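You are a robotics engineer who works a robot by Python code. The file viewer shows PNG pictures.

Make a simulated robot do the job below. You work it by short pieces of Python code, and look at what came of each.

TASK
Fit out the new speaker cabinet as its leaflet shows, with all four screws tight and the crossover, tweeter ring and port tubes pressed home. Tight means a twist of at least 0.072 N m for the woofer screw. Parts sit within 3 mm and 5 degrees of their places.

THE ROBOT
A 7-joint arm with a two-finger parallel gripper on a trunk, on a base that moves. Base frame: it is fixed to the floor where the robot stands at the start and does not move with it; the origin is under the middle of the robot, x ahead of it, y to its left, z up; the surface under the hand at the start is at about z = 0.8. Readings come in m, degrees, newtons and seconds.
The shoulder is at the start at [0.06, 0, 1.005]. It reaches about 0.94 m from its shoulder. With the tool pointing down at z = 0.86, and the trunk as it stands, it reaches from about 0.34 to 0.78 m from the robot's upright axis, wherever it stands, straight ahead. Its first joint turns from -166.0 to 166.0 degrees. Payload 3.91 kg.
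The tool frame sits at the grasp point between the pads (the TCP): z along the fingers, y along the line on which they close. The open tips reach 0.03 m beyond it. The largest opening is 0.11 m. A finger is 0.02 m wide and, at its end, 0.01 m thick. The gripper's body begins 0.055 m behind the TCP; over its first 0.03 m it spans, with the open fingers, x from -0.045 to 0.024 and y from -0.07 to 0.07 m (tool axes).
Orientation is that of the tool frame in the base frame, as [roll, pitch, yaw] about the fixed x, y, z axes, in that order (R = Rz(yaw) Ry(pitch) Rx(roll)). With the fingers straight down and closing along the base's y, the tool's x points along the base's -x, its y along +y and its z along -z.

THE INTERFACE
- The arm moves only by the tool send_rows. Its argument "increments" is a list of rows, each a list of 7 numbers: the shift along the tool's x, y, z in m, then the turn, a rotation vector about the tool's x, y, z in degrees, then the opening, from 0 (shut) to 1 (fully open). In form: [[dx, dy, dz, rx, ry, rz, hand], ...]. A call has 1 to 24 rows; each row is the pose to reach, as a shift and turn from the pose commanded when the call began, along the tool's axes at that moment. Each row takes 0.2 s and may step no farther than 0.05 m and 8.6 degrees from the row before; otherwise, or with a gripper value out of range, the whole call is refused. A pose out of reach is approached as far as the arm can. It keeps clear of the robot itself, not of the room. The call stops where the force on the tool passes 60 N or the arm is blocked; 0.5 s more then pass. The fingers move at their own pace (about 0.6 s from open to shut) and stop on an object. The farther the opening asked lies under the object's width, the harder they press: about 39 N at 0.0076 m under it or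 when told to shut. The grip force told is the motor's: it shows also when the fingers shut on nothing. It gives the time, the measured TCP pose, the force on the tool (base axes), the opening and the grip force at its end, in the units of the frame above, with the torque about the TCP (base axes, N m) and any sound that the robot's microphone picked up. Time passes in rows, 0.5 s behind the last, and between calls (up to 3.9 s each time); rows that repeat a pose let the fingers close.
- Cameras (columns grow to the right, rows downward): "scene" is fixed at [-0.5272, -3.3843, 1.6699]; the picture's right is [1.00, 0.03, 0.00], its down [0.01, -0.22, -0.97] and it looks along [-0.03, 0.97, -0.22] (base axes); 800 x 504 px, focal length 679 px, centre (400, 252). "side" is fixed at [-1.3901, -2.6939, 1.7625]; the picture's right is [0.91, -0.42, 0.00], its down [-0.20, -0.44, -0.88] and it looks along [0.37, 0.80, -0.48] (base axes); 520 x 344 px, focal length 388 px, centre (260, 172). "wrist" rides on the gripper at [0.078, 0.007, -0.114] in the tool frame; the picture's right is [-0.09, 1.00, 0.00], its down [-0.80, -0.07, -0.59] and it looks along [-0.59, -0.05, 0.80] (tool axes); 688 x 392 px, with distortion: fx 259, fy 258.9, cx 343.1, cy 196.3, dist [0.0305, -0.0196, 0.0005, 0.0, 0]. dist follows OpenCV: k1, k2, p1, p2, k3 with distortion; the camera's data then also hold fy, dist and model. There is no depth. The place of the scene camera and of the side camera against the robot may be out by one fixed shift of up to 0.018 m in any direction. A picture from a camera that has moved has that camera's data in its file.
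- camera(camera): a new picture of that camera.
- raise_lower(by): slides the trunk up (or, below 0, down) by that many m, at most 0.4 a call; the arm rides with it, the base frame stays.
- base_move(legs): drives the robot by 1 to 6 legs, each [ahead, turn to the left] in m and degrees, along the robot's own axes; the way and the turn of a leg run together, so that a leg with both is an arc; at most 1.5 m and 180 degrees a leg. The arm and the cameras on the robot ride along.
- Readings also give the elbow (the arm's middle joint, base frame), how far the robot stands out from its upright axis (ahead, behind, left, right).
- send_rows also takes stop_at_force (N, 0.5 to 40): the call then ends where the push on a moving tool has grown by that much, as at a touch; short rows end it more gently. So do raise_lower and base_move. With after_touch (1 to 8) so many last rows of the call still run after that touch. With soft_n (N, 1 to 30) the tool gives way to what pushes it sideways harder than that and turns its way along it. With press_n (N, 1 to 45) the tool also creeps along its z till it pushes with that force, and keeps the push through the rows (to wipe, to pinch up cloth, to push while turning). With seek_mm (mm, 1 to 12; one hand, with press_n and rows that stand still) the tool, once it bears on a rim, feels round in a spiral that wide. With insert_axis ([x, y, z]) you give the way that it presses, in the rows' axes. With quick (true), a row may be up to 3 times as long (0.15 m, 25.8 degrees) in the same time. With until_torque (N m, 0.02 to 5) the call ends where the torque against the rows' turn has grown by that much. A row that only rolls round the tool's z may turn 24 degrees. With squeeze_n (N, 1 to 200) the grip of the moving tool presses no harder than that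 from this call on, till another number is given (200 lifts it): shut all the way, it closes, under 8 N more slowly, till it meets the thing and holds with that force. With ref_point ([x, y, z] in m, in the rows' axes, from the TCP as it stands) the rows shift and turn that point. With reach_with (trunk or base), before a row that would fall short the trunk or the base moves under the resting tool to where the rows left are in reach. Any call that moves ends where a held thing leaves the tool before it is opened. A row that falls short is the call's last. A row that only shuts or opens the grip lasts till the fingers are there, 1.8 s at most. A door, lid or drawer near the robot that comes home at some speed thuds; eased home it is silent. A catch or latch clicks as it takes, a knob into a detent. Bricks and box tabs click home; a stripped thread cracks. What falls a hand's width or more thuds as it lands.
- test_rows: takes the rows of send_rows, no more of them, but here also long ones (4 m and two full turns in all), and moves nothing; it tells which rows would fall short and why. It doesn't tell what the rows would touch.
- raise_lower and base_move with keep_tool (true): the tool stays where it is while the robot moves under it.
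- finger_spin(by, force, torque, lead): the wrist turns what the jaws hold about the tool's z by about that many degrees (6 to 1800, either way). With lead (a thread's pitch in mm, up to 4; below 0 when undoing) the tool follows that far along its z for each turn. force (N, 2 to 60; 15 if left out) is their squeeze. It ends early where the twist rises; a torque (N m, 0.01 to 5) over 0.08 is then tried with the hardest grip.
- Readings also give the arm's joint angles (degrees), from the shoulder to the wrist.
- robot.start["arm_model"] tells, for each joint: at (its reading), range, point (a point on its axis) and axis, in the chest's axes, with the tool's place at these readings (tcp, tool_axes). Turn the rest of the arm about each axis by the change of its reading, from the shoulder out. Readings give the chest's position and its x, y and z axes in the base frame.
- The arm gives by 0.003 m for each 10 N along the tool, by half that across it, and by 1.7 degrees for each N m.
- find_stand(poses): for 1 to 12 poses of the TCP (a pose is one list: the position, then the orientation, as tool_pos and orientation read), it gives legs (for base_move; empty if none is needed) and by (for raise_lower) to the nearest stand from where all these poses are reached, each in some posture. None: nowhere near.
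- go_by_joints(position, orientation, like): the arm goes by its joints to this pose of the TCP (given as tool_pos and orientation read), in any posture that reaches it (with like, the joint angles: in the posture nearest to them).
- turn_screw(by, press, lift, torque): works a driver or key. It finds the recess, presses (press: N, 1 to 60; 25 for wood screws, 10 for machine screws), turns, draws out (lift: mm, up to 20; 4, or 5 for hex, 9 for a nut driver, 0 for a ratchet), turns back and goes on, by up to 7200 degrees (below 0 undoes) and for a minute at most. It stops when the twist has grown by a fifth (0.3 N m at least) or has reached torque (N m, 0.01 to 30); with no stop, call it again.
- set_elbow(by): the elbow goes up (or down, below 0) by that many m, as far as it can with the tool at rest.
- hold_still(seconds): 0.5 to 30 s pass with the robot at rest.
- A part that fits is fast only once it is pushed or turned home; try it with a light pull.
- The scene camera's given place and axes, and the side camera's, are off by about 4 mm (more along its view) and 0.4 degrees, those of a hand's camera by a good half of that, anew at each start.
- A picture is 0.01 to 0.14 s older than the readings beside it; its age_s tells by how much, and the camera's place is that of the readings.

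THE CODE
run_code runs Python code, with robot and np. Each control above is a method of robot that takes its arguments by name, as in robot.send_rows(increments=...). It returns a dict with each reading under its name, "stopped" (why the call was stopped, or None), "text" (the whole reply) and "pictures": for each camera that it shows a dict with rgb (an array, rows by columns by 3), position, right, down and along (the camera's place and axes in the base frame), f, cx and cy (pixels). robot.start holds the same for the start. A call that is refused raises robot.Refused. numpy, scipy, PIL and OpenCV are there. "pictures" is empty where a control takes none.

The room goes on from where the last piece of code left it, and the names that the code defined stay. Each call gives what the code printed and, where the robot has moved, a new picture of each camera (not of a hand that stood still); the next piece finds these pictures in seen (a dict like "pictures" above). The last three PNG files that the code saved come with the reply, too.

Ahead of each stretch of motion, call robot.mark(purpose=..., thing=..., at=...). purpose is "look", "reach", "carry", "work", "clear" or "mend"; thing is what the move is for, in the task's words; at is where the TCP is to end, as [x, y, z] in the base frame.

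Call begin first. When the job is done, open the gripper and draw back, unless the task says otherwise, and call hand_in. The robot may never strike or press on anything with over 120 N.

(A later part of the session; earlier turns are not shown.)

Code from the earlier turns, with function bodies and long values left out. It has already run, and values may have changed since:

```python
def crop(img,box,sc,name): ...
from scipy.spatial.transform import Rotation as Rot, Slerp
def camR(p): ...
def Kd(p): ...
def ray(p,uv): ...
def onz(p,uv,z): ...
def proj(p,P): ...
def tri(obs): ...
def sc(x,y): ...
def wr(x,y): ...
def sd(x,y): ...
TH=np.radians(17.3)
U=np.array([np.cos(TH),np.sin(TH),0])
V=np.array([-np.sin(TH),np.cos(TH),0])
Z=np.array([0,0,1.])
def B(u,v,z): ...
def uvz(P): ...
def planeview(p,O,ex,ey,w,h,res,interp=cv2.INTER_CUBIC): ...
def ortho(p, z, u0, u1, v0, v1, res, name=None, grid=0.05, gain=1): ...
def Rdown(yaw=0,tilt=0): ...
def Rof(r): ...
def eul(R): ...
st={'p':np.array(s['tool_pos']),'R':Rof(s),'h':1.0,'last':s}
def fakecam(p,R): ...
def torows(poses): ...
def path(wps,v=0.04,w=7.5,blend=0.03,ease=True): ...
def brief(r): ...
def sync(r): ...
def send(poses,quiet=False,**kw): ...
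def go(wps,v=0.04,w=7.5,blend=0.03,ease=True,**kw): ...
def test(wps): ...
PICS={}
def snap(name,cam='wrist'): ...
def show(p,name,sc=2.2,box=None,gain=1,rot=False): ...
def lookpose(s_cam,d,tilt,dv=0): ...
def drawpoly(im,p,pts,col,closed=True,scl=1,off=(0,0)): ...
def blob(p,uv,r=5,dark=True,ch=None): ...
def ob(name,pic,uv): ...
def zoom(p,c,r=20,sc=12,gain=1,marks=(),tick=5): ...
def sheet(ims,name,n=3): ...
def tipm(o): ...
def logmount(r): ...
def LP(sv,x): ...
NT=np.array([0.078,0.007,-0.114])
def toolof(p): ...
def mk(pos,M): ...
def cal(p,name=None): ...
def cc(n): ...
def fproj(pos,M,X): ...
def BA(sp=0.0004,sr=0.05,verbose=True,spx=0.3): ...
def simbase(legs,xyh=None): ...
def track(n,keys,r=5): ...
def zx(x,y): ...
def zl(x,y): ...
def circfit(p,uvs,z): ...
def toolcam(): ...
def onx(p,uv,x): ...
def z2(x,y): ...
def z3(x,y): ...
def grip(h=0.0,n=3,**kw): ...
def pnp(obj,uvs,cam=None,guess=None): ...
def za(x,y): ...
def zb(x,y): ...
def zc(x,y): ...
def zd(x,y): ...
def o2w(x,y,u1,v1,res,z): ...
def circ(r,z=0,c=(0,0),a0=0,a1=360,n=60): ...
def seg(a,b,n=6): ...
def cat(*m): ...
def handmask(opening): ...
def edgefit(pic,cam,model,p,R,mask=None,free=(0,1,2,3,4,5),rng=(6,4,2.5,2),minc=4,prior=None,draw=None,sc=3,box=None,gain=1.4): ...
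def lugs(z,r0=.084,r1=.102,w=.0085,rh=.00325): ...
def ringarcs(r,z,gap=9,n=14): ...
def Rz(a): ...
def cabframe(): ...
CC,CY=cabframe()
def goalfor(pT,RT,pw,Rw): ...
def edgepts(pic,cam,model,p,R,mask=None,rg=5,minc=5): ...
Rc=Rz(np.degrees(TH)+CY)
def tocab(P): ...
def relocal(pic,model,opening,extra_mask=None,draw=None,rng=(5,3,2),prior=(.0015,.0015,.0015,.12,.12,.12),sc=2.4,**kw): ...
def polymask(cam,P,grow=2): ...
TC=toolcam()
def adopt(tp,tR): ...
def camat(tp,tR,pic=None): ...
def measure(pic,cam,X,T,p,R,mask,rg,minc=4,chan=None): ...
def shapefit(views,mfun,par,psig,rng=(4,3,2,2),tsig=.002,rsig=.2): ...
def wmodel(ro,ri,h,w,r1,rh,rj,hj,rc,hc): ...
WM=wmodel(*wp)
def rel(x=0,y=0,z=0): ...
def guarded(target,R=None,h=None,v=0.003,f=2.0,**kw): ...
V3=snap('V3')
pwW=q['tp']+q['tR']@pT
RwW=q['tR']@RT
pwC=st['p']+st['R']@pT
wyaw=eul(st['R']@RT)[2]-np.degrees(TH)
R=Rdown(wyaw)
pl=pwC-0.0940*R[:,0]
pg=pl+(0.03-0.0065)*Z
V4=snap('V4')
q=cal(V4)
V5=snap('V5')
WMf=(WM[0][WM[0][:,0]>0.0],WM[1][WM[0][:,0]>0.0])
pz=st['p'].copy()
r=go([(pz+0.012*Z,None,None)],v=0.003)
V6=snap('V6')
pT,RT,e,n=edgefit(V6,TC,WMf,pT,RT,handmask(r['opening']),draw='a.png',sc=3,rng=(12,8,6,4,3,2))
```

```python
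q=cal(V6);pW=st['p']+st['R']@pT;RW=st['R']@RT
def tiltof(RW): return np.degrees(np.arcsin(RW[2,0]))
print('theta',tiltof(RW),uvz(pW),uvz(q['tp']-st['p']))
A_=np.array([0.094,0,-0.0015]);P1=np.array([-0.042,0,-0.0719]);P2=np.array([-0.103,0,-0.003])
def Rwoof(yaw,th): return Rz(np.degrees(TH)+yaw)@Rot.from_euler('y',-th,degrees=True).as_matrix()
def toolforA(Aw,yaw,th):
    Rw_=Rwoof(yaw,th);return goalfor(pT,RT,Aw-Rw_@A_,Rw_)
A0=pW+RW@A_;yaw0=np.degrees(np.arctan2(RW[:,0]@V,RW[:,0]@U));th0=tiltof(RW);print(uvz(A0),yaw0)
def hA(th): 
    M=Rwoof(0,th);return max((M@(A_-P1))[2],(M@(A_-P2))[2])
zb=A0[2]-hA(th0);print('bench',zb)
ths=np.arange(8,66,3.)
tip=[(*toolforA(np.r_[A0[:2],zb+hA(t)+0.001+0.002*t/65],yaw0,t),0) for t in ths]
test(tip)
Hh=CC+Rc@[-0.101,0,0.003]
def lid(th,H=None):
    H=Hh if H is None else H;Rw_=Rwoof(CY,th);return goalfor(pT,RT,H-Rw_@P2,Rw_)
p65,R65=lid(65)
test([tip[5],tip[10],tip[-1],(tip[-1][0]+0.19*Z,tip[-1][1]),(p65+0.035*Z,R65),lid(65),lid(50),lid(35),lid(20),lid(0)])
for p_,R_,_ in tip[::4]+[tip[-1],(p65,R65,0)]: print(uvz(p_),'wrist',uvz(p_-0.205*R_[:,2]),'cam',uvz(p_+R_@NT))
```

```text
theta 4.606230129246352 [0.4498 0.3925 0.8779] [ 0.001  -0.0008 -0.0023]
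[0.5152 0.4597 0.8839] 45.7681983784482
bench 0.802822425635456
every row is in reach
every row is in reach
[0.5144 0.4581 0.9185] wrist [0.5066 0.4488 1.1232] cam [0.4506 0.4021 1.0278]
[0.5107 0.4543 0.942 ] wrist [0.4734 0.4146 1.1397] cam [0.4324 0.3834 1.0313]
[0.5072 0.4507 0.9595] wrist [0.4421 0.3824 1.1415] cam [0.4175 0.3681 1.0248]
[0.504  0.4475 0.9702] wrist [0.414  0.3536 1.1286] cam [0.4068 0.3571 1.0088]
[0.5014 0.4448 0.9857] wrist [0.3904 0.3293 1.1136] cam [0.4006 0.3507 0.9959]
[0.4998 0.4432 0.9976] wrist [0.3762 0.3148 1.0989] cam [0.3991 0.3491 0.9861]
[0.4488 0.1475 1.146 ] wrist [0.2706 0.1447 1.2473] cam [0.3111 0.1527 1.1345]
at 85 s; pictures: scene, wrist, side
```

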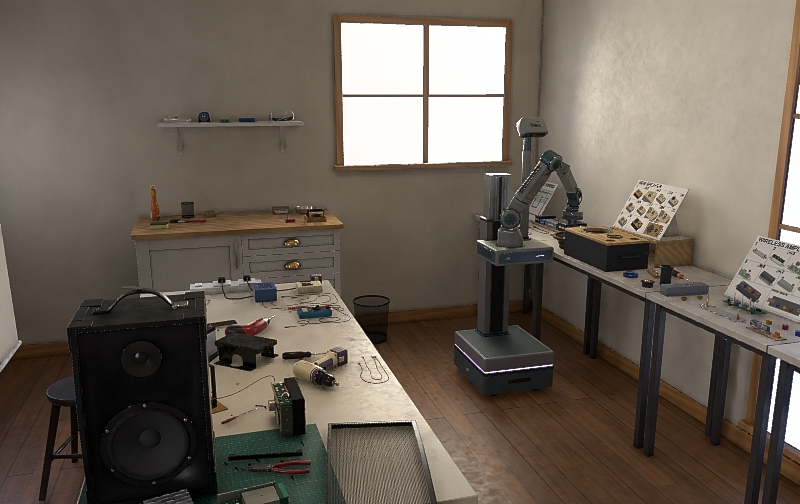

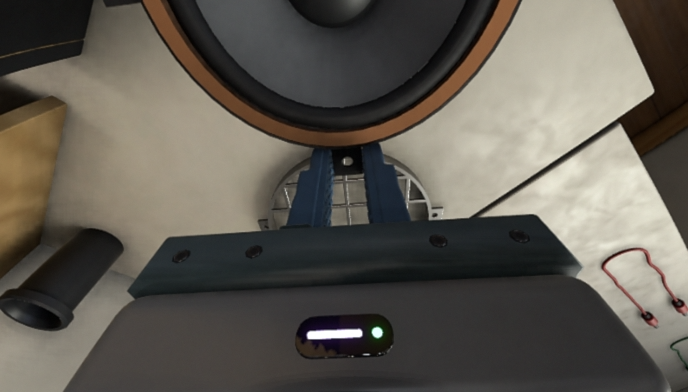

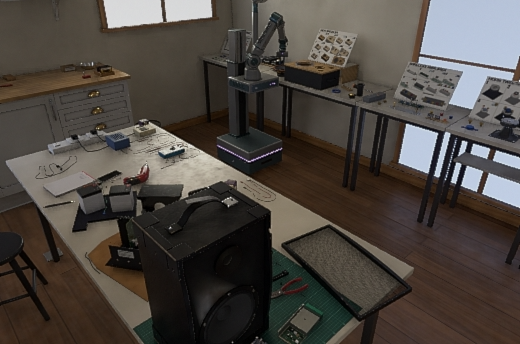

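```python
def wfit(name,draw='a.png'):
    global pT,RT
    P=snap(name)
    pT,RT,e,n=edgefit(P,TC,WMf,pT,RT,handmask(st['last']['opening']),draw=draw,sc=2.4,box=(0,0,688,392),rng=(10,7,5,3,2,2))
    q=cal(P);print(name,'in hand',pT,eul(RT).round(1),round(e,2),n,'lug',pT+RT@[.094,0,0],'theta',round(tiltof(q['tR']@RT),1),'sag mm',(uvz(q['tp']-st['p'])*1e3).round(1),uvz(Rot.from_matrix(q['tR']@st['R'].T).as_rotvec(degrees=True)).round(2))
    return P
seq=[(*toolforA(np.r_[A0[:2],zb+hA(t)+0.0005*t/35],yaw0,t),0) for t in [6,9,13,17,21,25,29,32.5,35]]
send(seq)
V7=wfit('V7')
```

```text
t 87.4 uvz [0.507  0.4506 0.9614] ori [179.6, 30.4, -117.5] F(uvz) [-0.6  0.3 -6.2] T(uvz) [ 0.04 -0.02 -0.02] open 0.0184 ff 38.9 q [-21.2, 24.6, 77.8, 131.2, -11.4, 20.0, -32.4] | stop: None
   > joints allow a turn about the tool's z of: [260.0, -190.0]
   > stops so far: 1
V7 in hand [0.0939 0.0001 0.0376] [-179.4   12.5 -179. ] 0.46 88 lug [ 0.0022 -0.0015  0.0172] theta 42.9 sag mm [ 1.3 -0.1  0.2] [ 0.    0.01 -0.32]
at 87 s; pictures: scene, wrist, side, a.png
```

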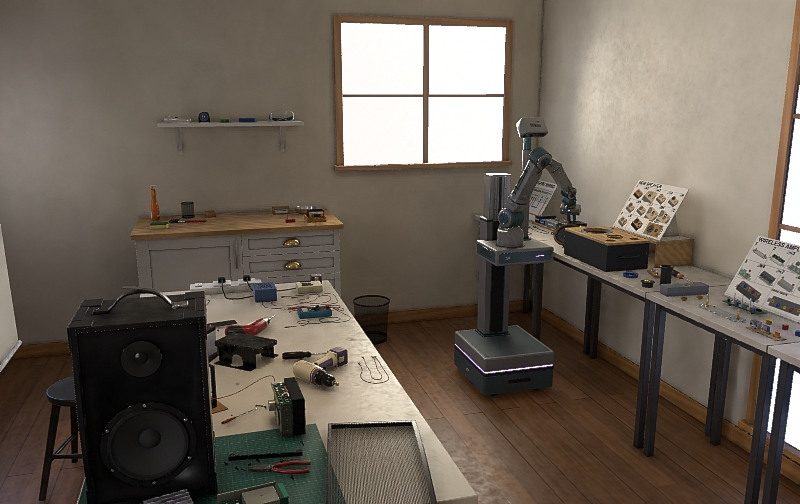

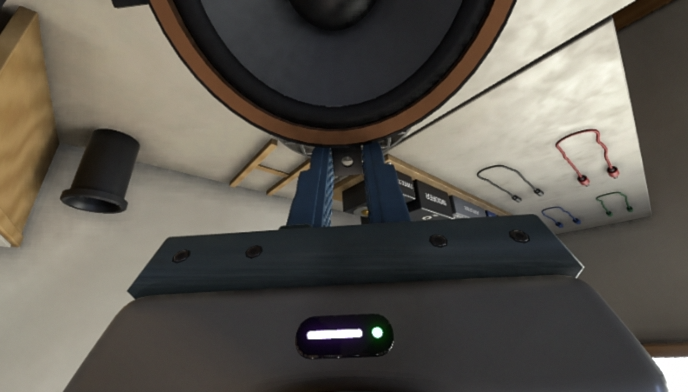

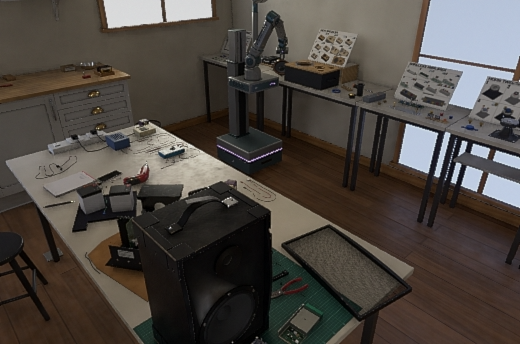

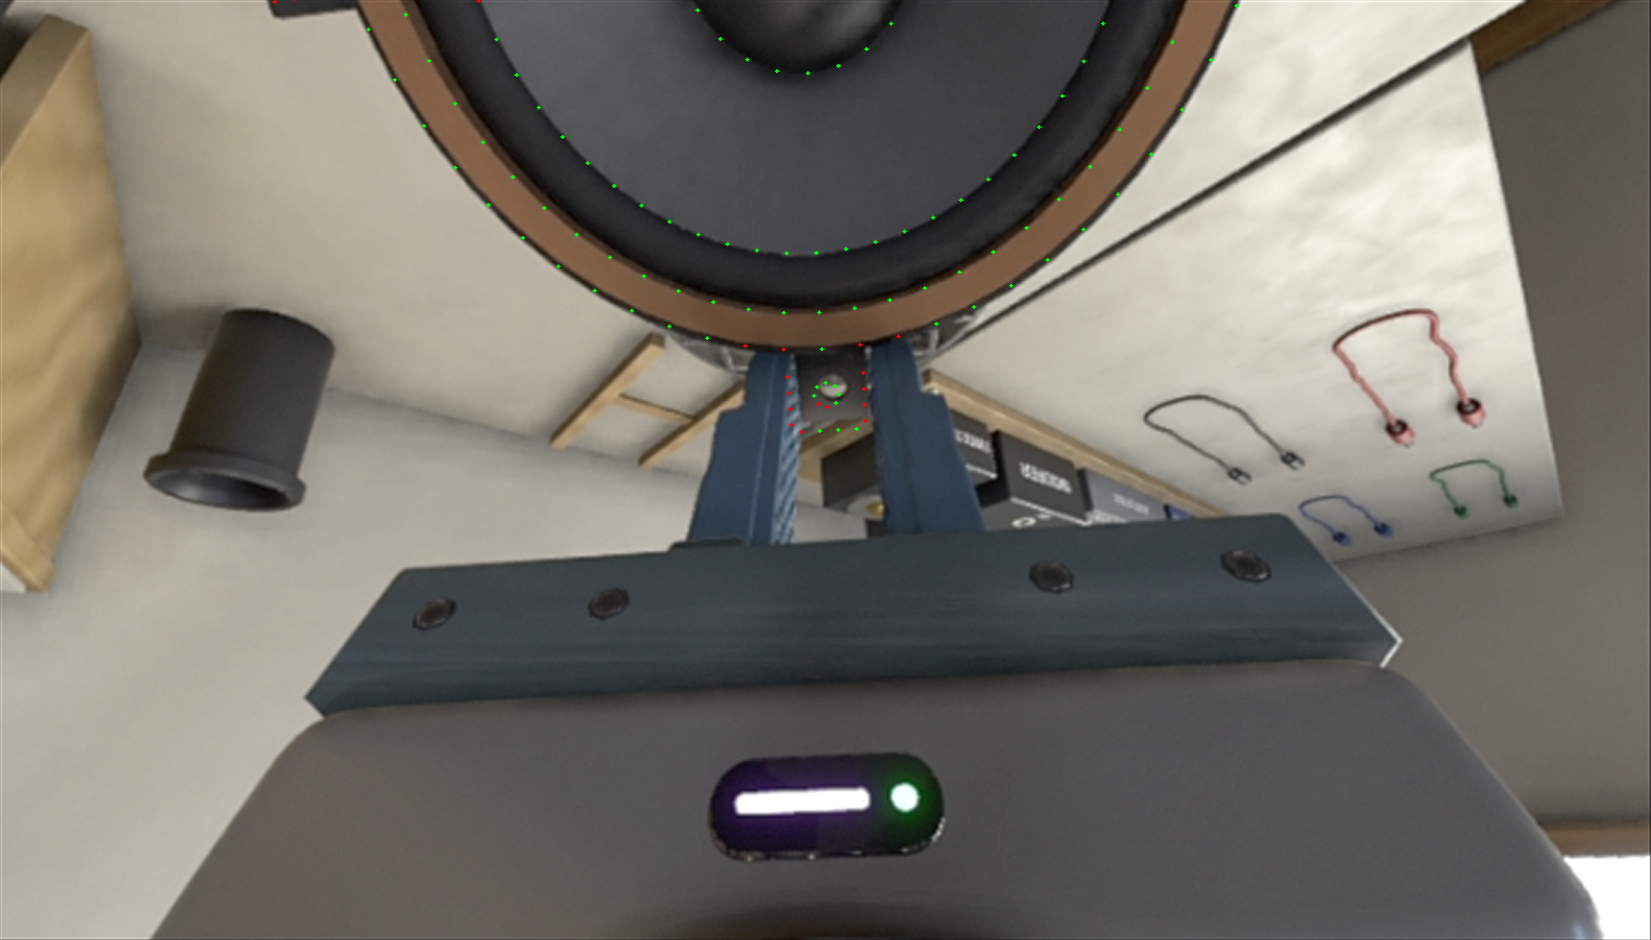

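```python
def wfit2(P,opening,draw=None,starts=(2,6,10,14,20)):
    X,T=WMf;Xl=X-[.094,0,0];best=None
    for a in starts:
        R_=Rot.from_euler('xyz',[180,a,180],degrees=True).as_matrix()
        o=edgefit(P,TC,(Xl,T),[0,0.0003,0.0244],R_,handmask(opening),rng=(6,4,3,2,2),prior=np.array([.001,.001,.001,3,6,2]))
        print('  ',a,o[0],eul(o[1]).round(1),round(o[2],2),o[3])
        sc_=o[2]-o[3]*0.005
        if best is None or sc_<best[0]: best=(sc_,o)
    p_,R_=best[1][:2]
    if draw: edgefit(P,TC,(Xl,T),p_,R_,handmask(opening),rng=(2,),prior=np.array([.0001,.0001,.0001,.1,.1,.1]),draw=draw,sc=4,box=(100,0,540,200),gain=1.8)
    return p_-R_@[.094,0,0],R_
pT,RT=wfit2(V7,.0184,'a.png')
sheet([zoom(V6,(347,165),35,12,2.2),zoom(V7,(347,165),35,12,2.2)],'b.png')
crop((255*(robot.camera(camera='scene')['pictures']['scene']['rgb']/255.)**.6).astype('u1'),(530,185,610,255),12,'c.png')
```

```text
2 [0.0005 0.0004 0.0228] [-179.8    9.3  179.8] 0.27 95
   6 [0.0005 0.0004 0.0228] [-179.8    9.3  179.8] 0.26 95
   10 [0.0009 0.0006 0.0213] [-179.7   10.2  179.7] 0.3 94
   14 [0.0005 0.0004 0.0228] [-179.8    9.3  179.8] 0.27 95
   20 [0.0017 0.0021 0.0164] [-173.8   16.   178.2] 0.44 80
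at 87 s; pictures: a.png, b.png, c.png
```

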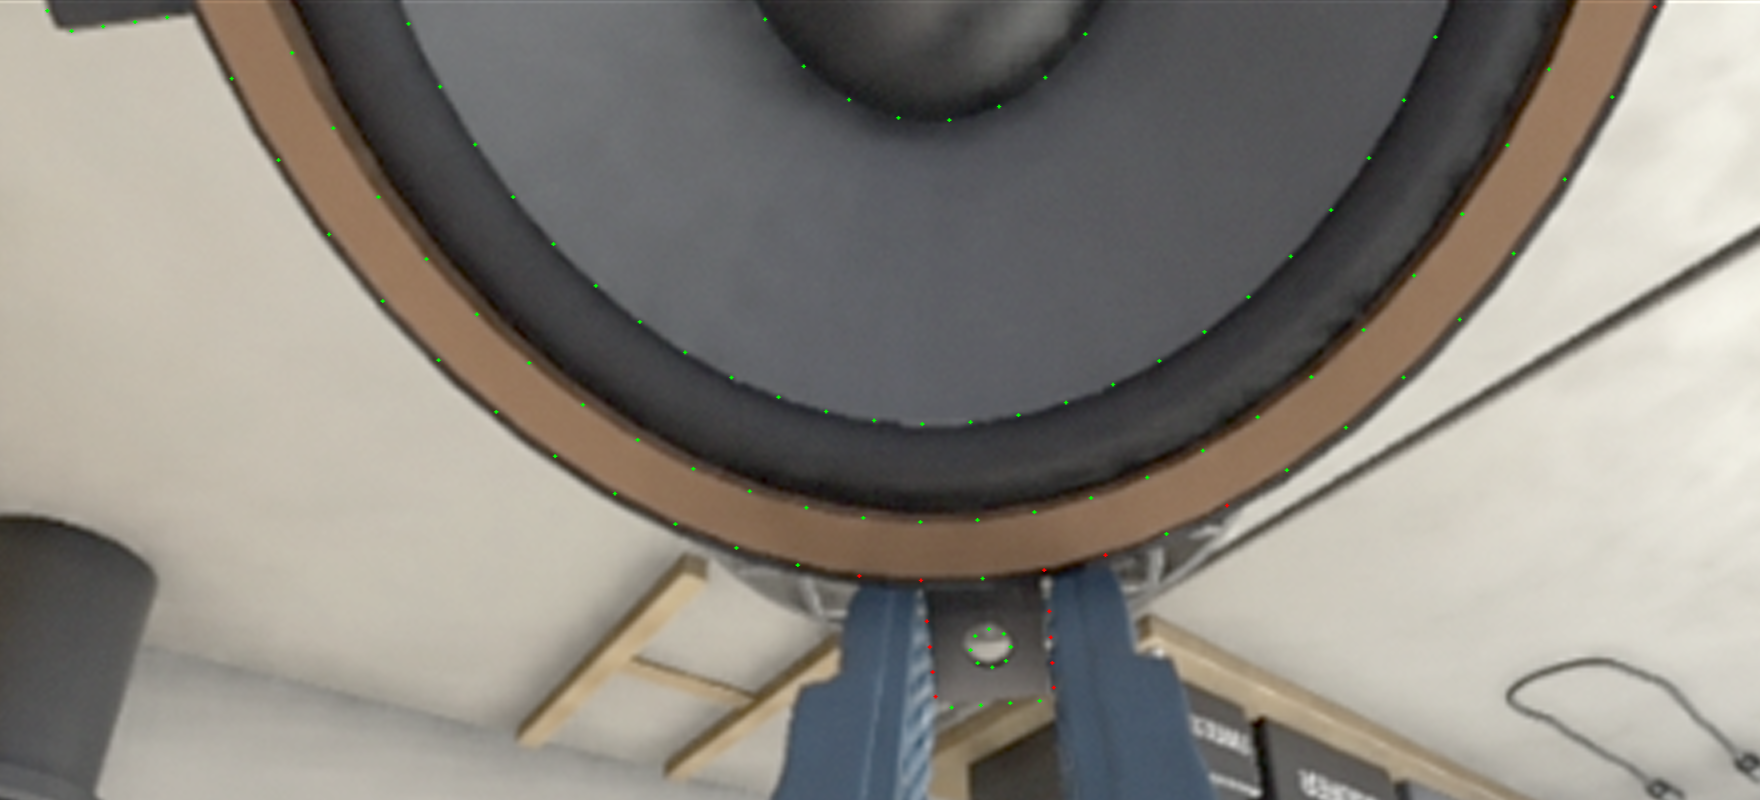

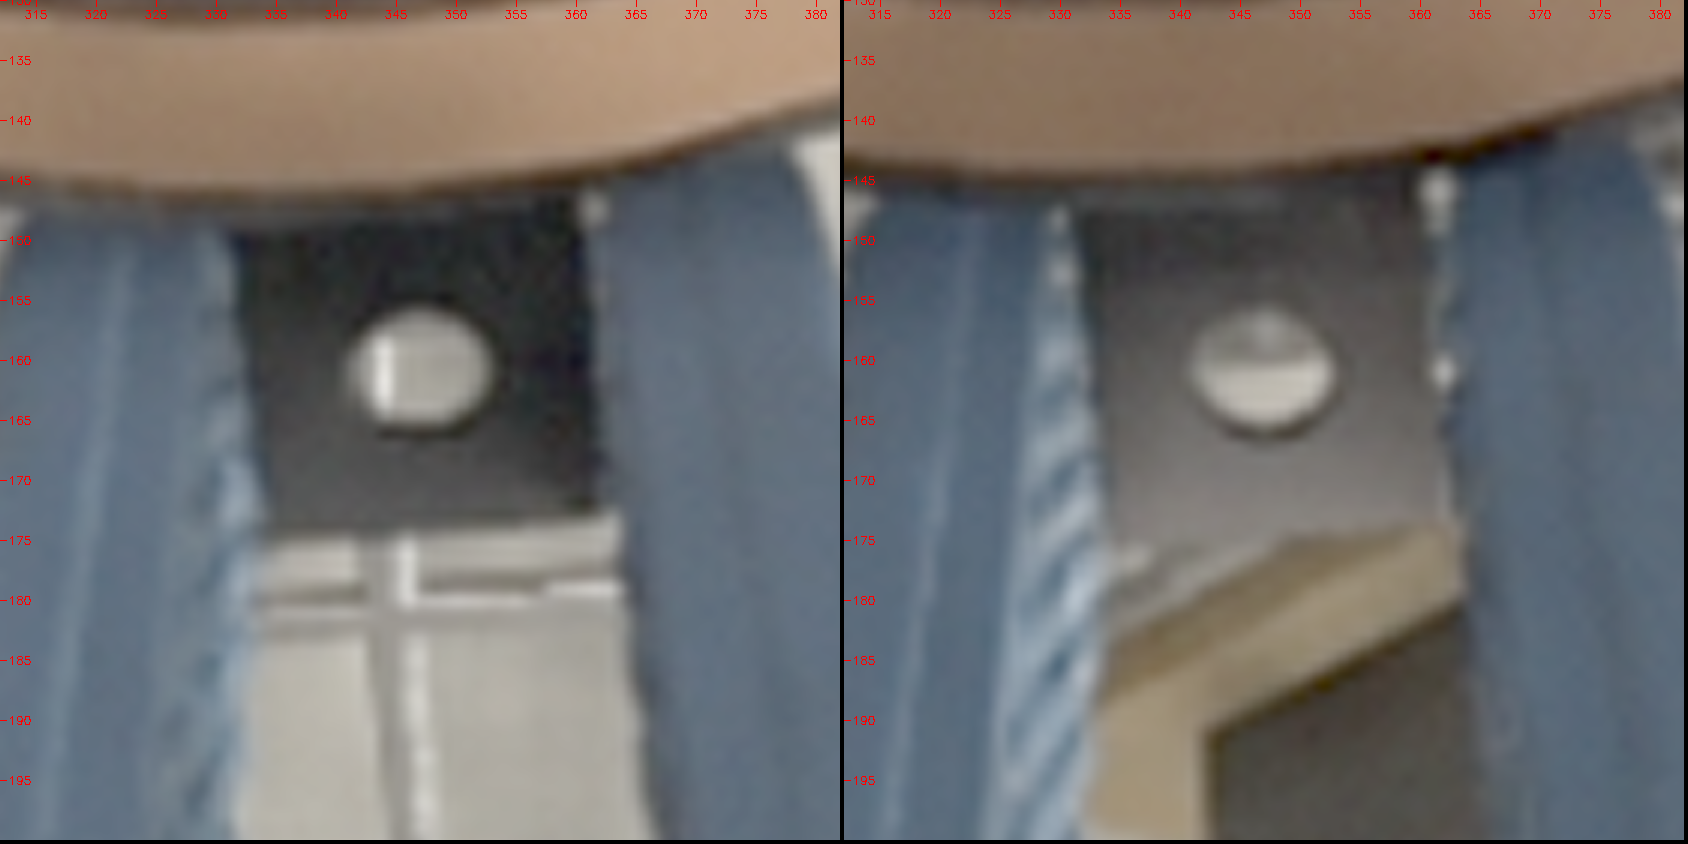

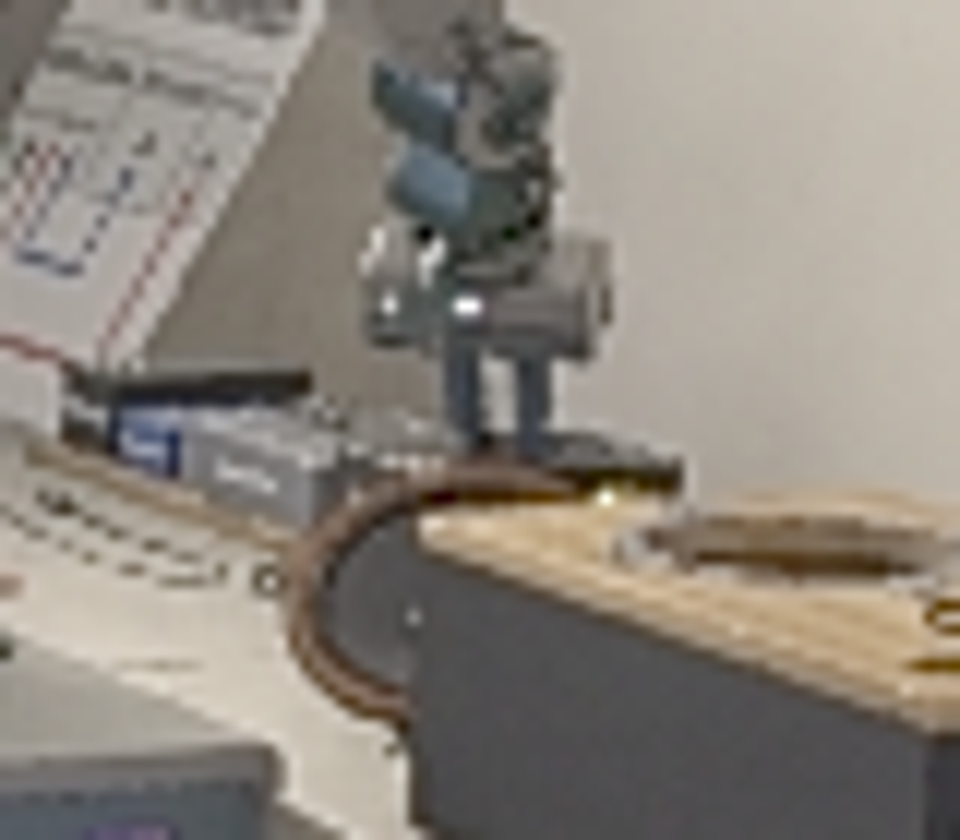

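```python
def wpose(a,lug=(0,0.0003,0.024)):
    R_=Rot.from_euler('xyz',[180,a,179.9],degrees=True).as_matrix();return np.array(lug)-R_@[.094,0,0],R_
pT,RT=wpose(8.6)
print(uvz(st['last']['elbow']))
A1=st['p']+st['R']@(pT+RT@A_);th1=tiltof(st['R']@RT);print(uvz(A1),th1,0.8005+hA(th1))
seq=[]
for t in [41,44,47,50,53,56,59,62,64]:
    z=0.8005+hA(t)+(A1[2]-0.8005-hA(th1))*max(0,(50-t)/(50-th1))-0.001*min(1,(t-th1)/6)
    seq.append((*toolforA(np.r_[A0[:2],z],yaw0,t),0))
pl,Rl,_=seq[-1]
seq+=[(pl+dz*Z,Rl,0) for dz in(0.003,0.008,0.015,0.022,0.026)]
send(seq)
V8=snap('V8');pT8,RT8=wfit2(V8,st['last']['opening'],'a.png',(4,8,12));q=cal(V8)
print('theta',tiltof(q['tR']@RT8),'sag',uvz(q['tp']-st['p']),uvz(Rot.from_matrix(q['tR']@st['R'].T).as_rotvec(degrees=True)),uvz(st['last']['elbow']))
```

```text
[0.1833 0.2481 1.3466]
[0.5152 0.4596 0.9394] 38.99353424130056 0.9407917204496351
t 90.7 uvz [0.5033 0.4456 1.0155] ori [179.5, 55.2, -117.8] F(uvz) [ -0.7  -0.1 -10.6] T(uvz) [-0.11  0.08  0.03] open 0.0179 ff 38.7 q [-1.0, 41.6, 96.8, 138.8, -12.8, 5.2, -39.0] | stop: None
   > joints allow a turn about the tool's z of: [300.0, -190.0]
   > stops so far: 1
   4 [-0.0002  0.      0.0254] [-180.     7.3  180. ] 0.22 92
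   8 [-0.0002  0.      0.0252] [-179.8    7.3  180. ] 0.25 94
   12 [-0.0002  0.      0.0252] [-179.8    7.3  180. ] 0.25 94
theta 62.41541645979685 sag [ 0.0027 -0.0002 -0.002 ] [-0.1159  0.2542 -0.4631] [0.1321 0.1399 1.2924]
at 91 s; pictures: scene, wrist, side, a.png
```

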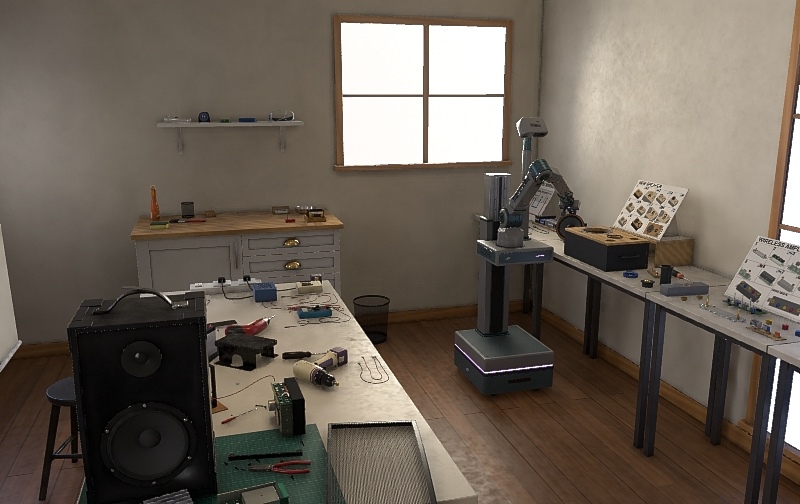

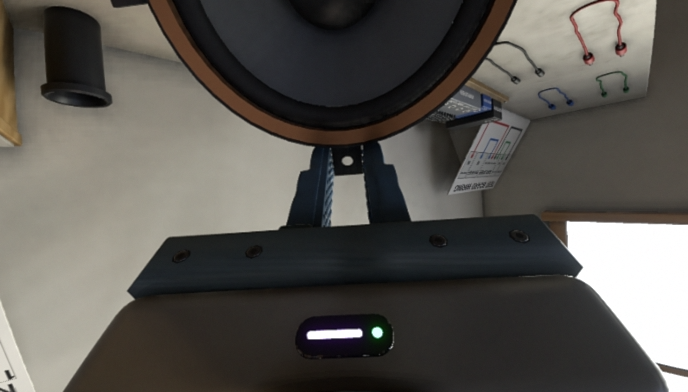

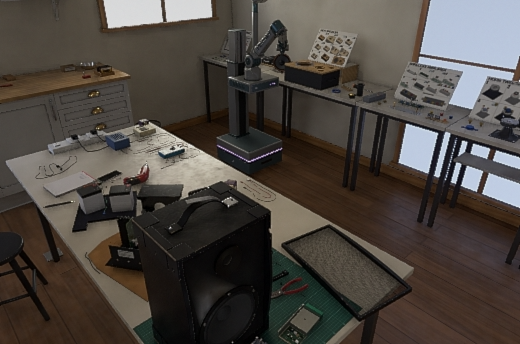

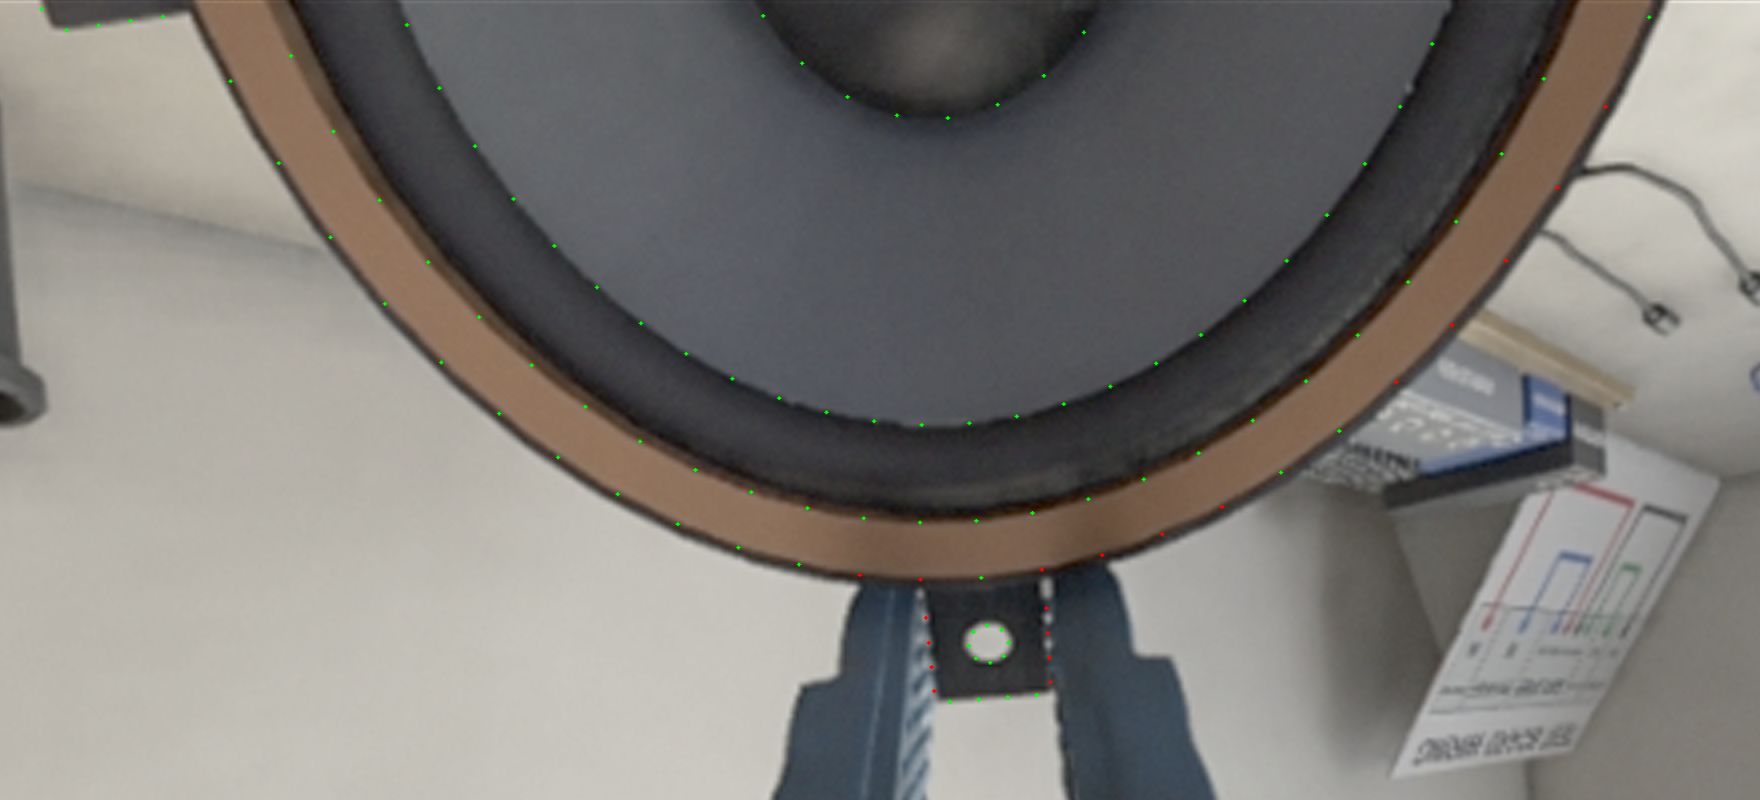

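```python
def wangle(P,opening,zl=0.0242):
    X,T=WMf;Xl=X-[.094,0,0];R_=RT
    p_,R_,e,n=edgefit(P,TC,(Xl,T),[0,0.0003,zl],R_,handmask(opening),rng=(5,3,2,2),prior=np.array([.001,.001,.00003,3,6,2]))
    print('  in hand lug',p_,eul(R_).round(2),round(e,2),n);return p_-R_@[.094,0,0],R_
for P,o in((V5,.035),(V6,.018),(V7,.018),(V8,.018)):
    RT=wpose({id(V5):0.2,id(V6):4.6}.get(id(P),8))[1];pT,RT=wangle(P,o)
P2=np.array([-0.103,0,-0.002])
Hh=CC+Rc@[-0.1008,0,0.003]
p63,R63=lid(63)
up=st['p']+0.13*Z
w=[(up,None,None),(B(0.49,0.40,p63[2]+0.035),Rot.from_euler('z',-8,degrees=True).as_matrix()@st['R'],None),(p63+0.035*Z,R63,None),(p63+0.014*Z,R63,None)]
ps=path(w,v=0.018,w=3.5,blend=0.03)
print(len(ps),[uvz(p_+R_@(pT+RT@P2)).round(3).tolist() for p_,R_,_ in ps[::2]])
test(ps[::2])
```

```text
in hand lug [-0.0005  0.001   0.0242] [-179.97   -0.31  179.9 ] 0.29 100
  in hand lug [-0.      0.0004  0.0242] [179.78   4.7  179.84] 0.33 92
  in hand lug [0.0001 0.0001 0.0242] [-179.65    8.35  179.91] 0.27 95
  in hand lug [0.0001 0.0001 0.0242] [-179.69    7.95  179.88] 0.25 94
27 [[0.454, 0.397, 0.836], [0.454, 0.397, 0.871], [0.454, 0.397, 0.906], [0.454, 0.395, 0.941], [0.448, 0.382, 0.969], [0.438, 0.358, 0.985], [0.429, 0.329, 0.989], [0.421, 0.299, 0.989], [0.414, 0.269, 0.989], [0.407, 0.24, 0.989], [0.401, 0.21, 0.989], [0.396, 0.181, 0.989], [0.39, 0.151, 0.985], [0.39, 0.147, 0.968]]
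every row is in reach
at 91 s; pictures: scene, wrist, side
```

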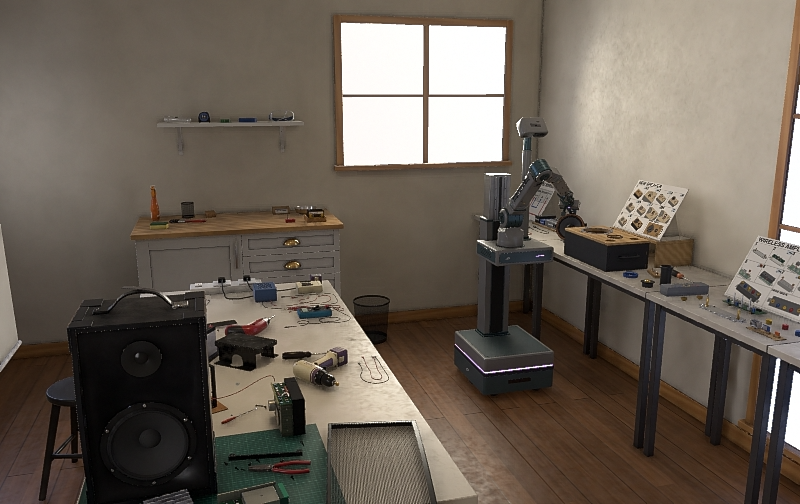

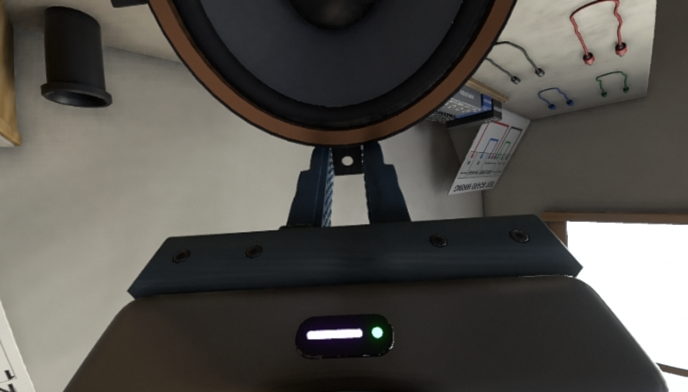

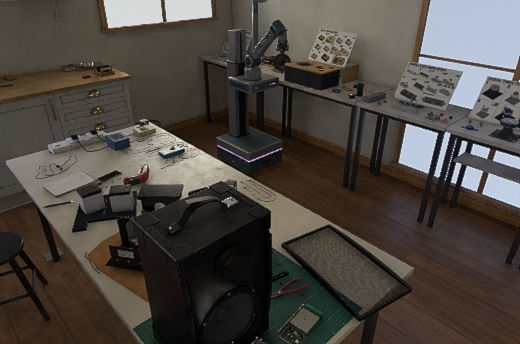

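```python
send(ps)
V9=snap('V9');pT,RT=wangle(V9,.018,.0237);q=cal(V9)
print('theta',tiltof(q['tR']@RT),'sag',uvz(q['tp']-st['p']),uvz(Rot.from_matrix(q['tR']@st['R'].T).as_rotvec(degrees=True)),uvz(st['last']['elbow']))
print('tip',tocab(q['tp']+q['tR']@(pT+RT@P2)))
show(V9,'a.png',2.4,gain=1.3)
S9=snap('S9','scene');crop((255*(S9['rgb']/255.)**.6).astype('u1'),(555,170,635,250),13,'c.png')
```

```text
t 94.0 uvz [0.4853 0.3461 1.1796] ori [179.8, 55.1, -133.1] F(uvz) [  0.3  -0.3 -11.2] T(uvz) [-0.07  0.09  0.  ] open 0.0179 ff 39.4 q [31.6, 39.5, 126.4, 125.1, -9.5, 29.4, -26.2] | stop: None
   > joints allow a turn about the tool's z of: [250.0, -200.0]
   > stops so far: 1
t 97.5 uvz [0.4585 0.1477 1.1566] ori [179.4, 54.8, -162.9] F(uvz) [ -0.3   0.1 -10.5] T(uvz) [-0.03  0.14  0.01] open 0.0179 ff 38.8 q [49.0, 37.0, 116.8, 123.1, -15.0, 24.6, -21.6] | stop: None
   > joints allow a turn about the tool's z of: [250.0, -200.0]
   > stops so far: 1
  in hand lug [0.0004 0.0002 0.0237] [-179.76    9.92  179.79] 0.25 93
theta 64.59127384316386 sag [-0.0002 -0.0018 -0.0006] [0.415  0.3796 0.128 ] [-0.0527  0.219   1.3164]
tip [-0.0967 -0.0008  0.014 ]
at 98 s; pictures: scene, wrist, side, a.png, c.png
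```

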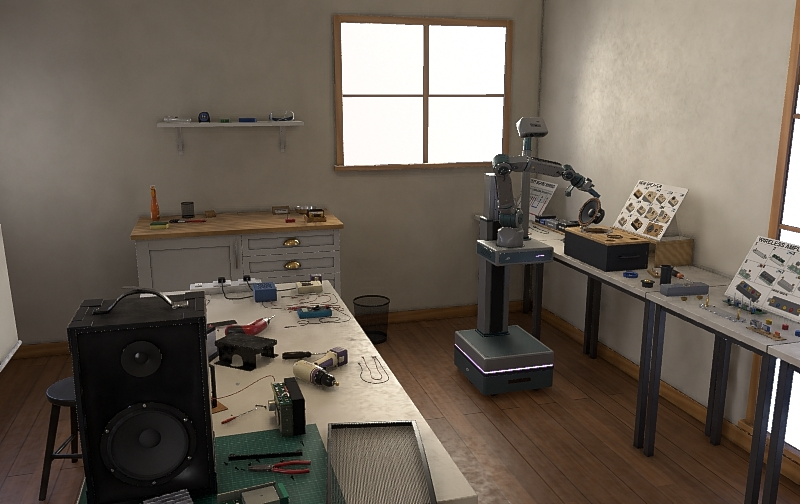

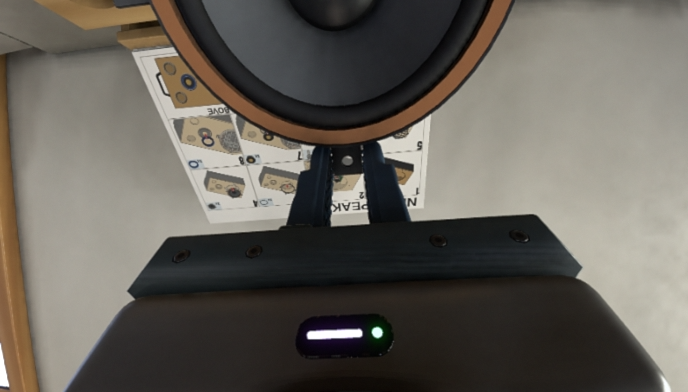

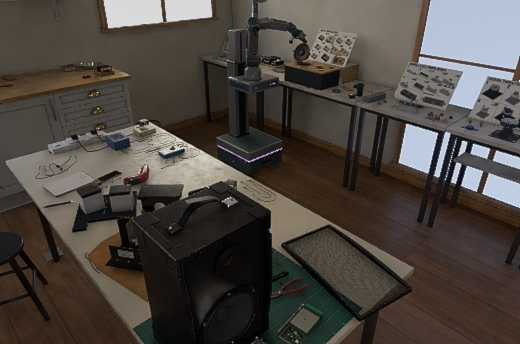

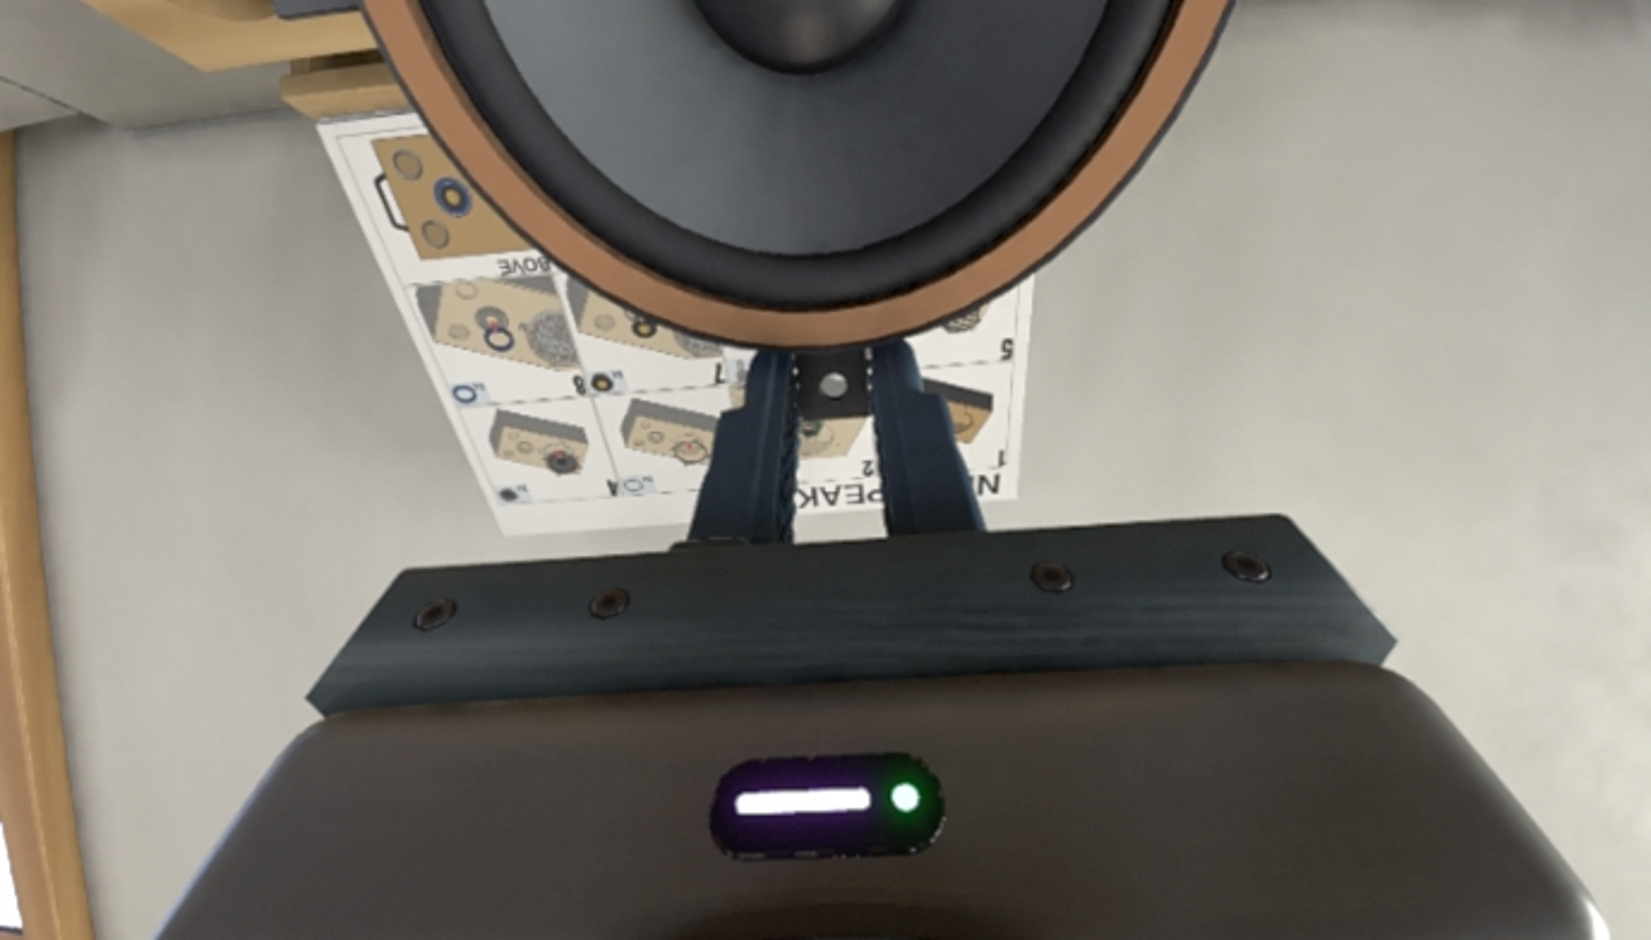

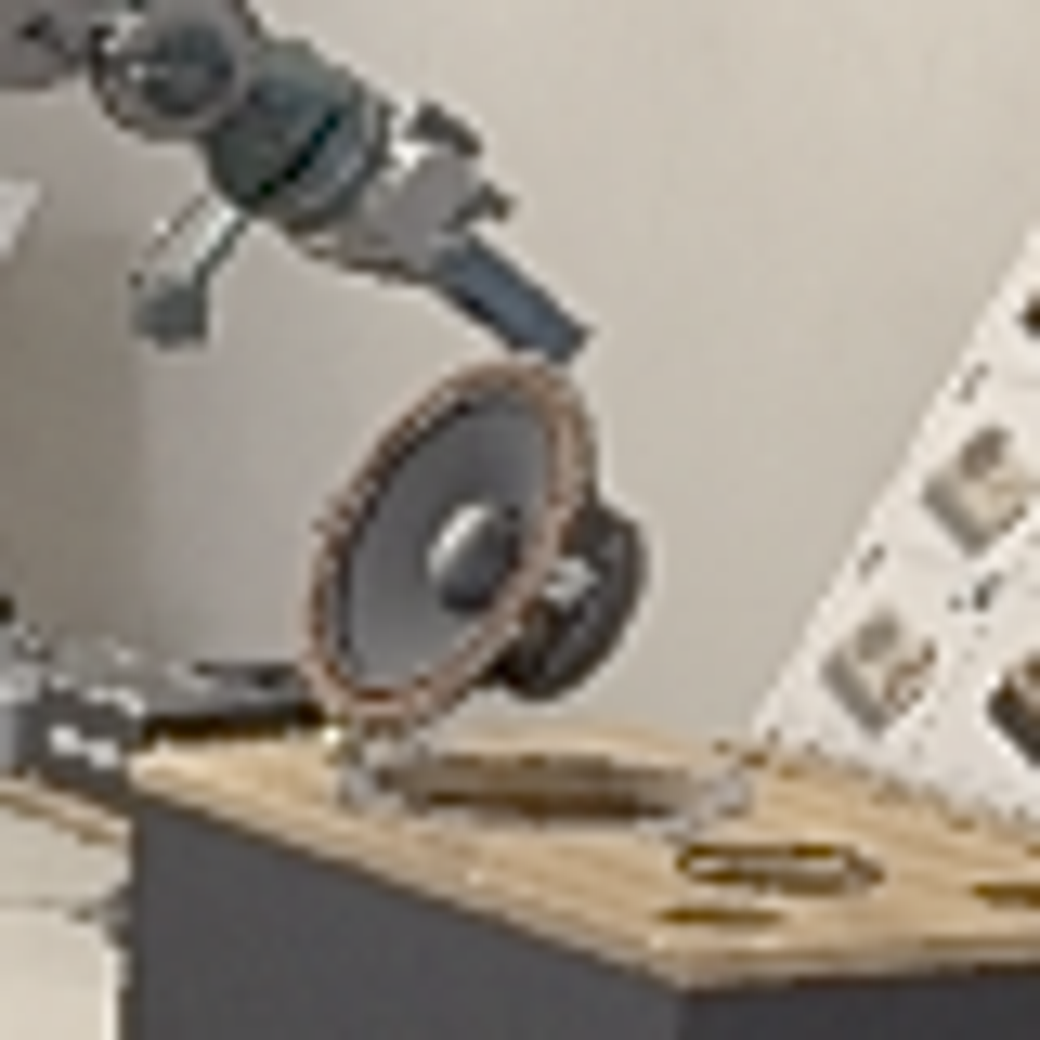

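```python
cs=[('V9',wr(1017,498)),('V9',wr(503,535)),('V9',wr(316,123)),('V9',wr(204,72)),('L1',(612,168)),('L1',(128,202)),('W0',wr(799,479)),('V9',wr(405,285)),('L2',(143,152)),('V9',wr(1016,364)),('L1',(619,9)),('L2',(587,213))]
sheet([zoom(PICS[n],c,10,16,1.1) for n,c in cs],'a.png',4)
```

```text
at 98 s; pictures: a.png
```

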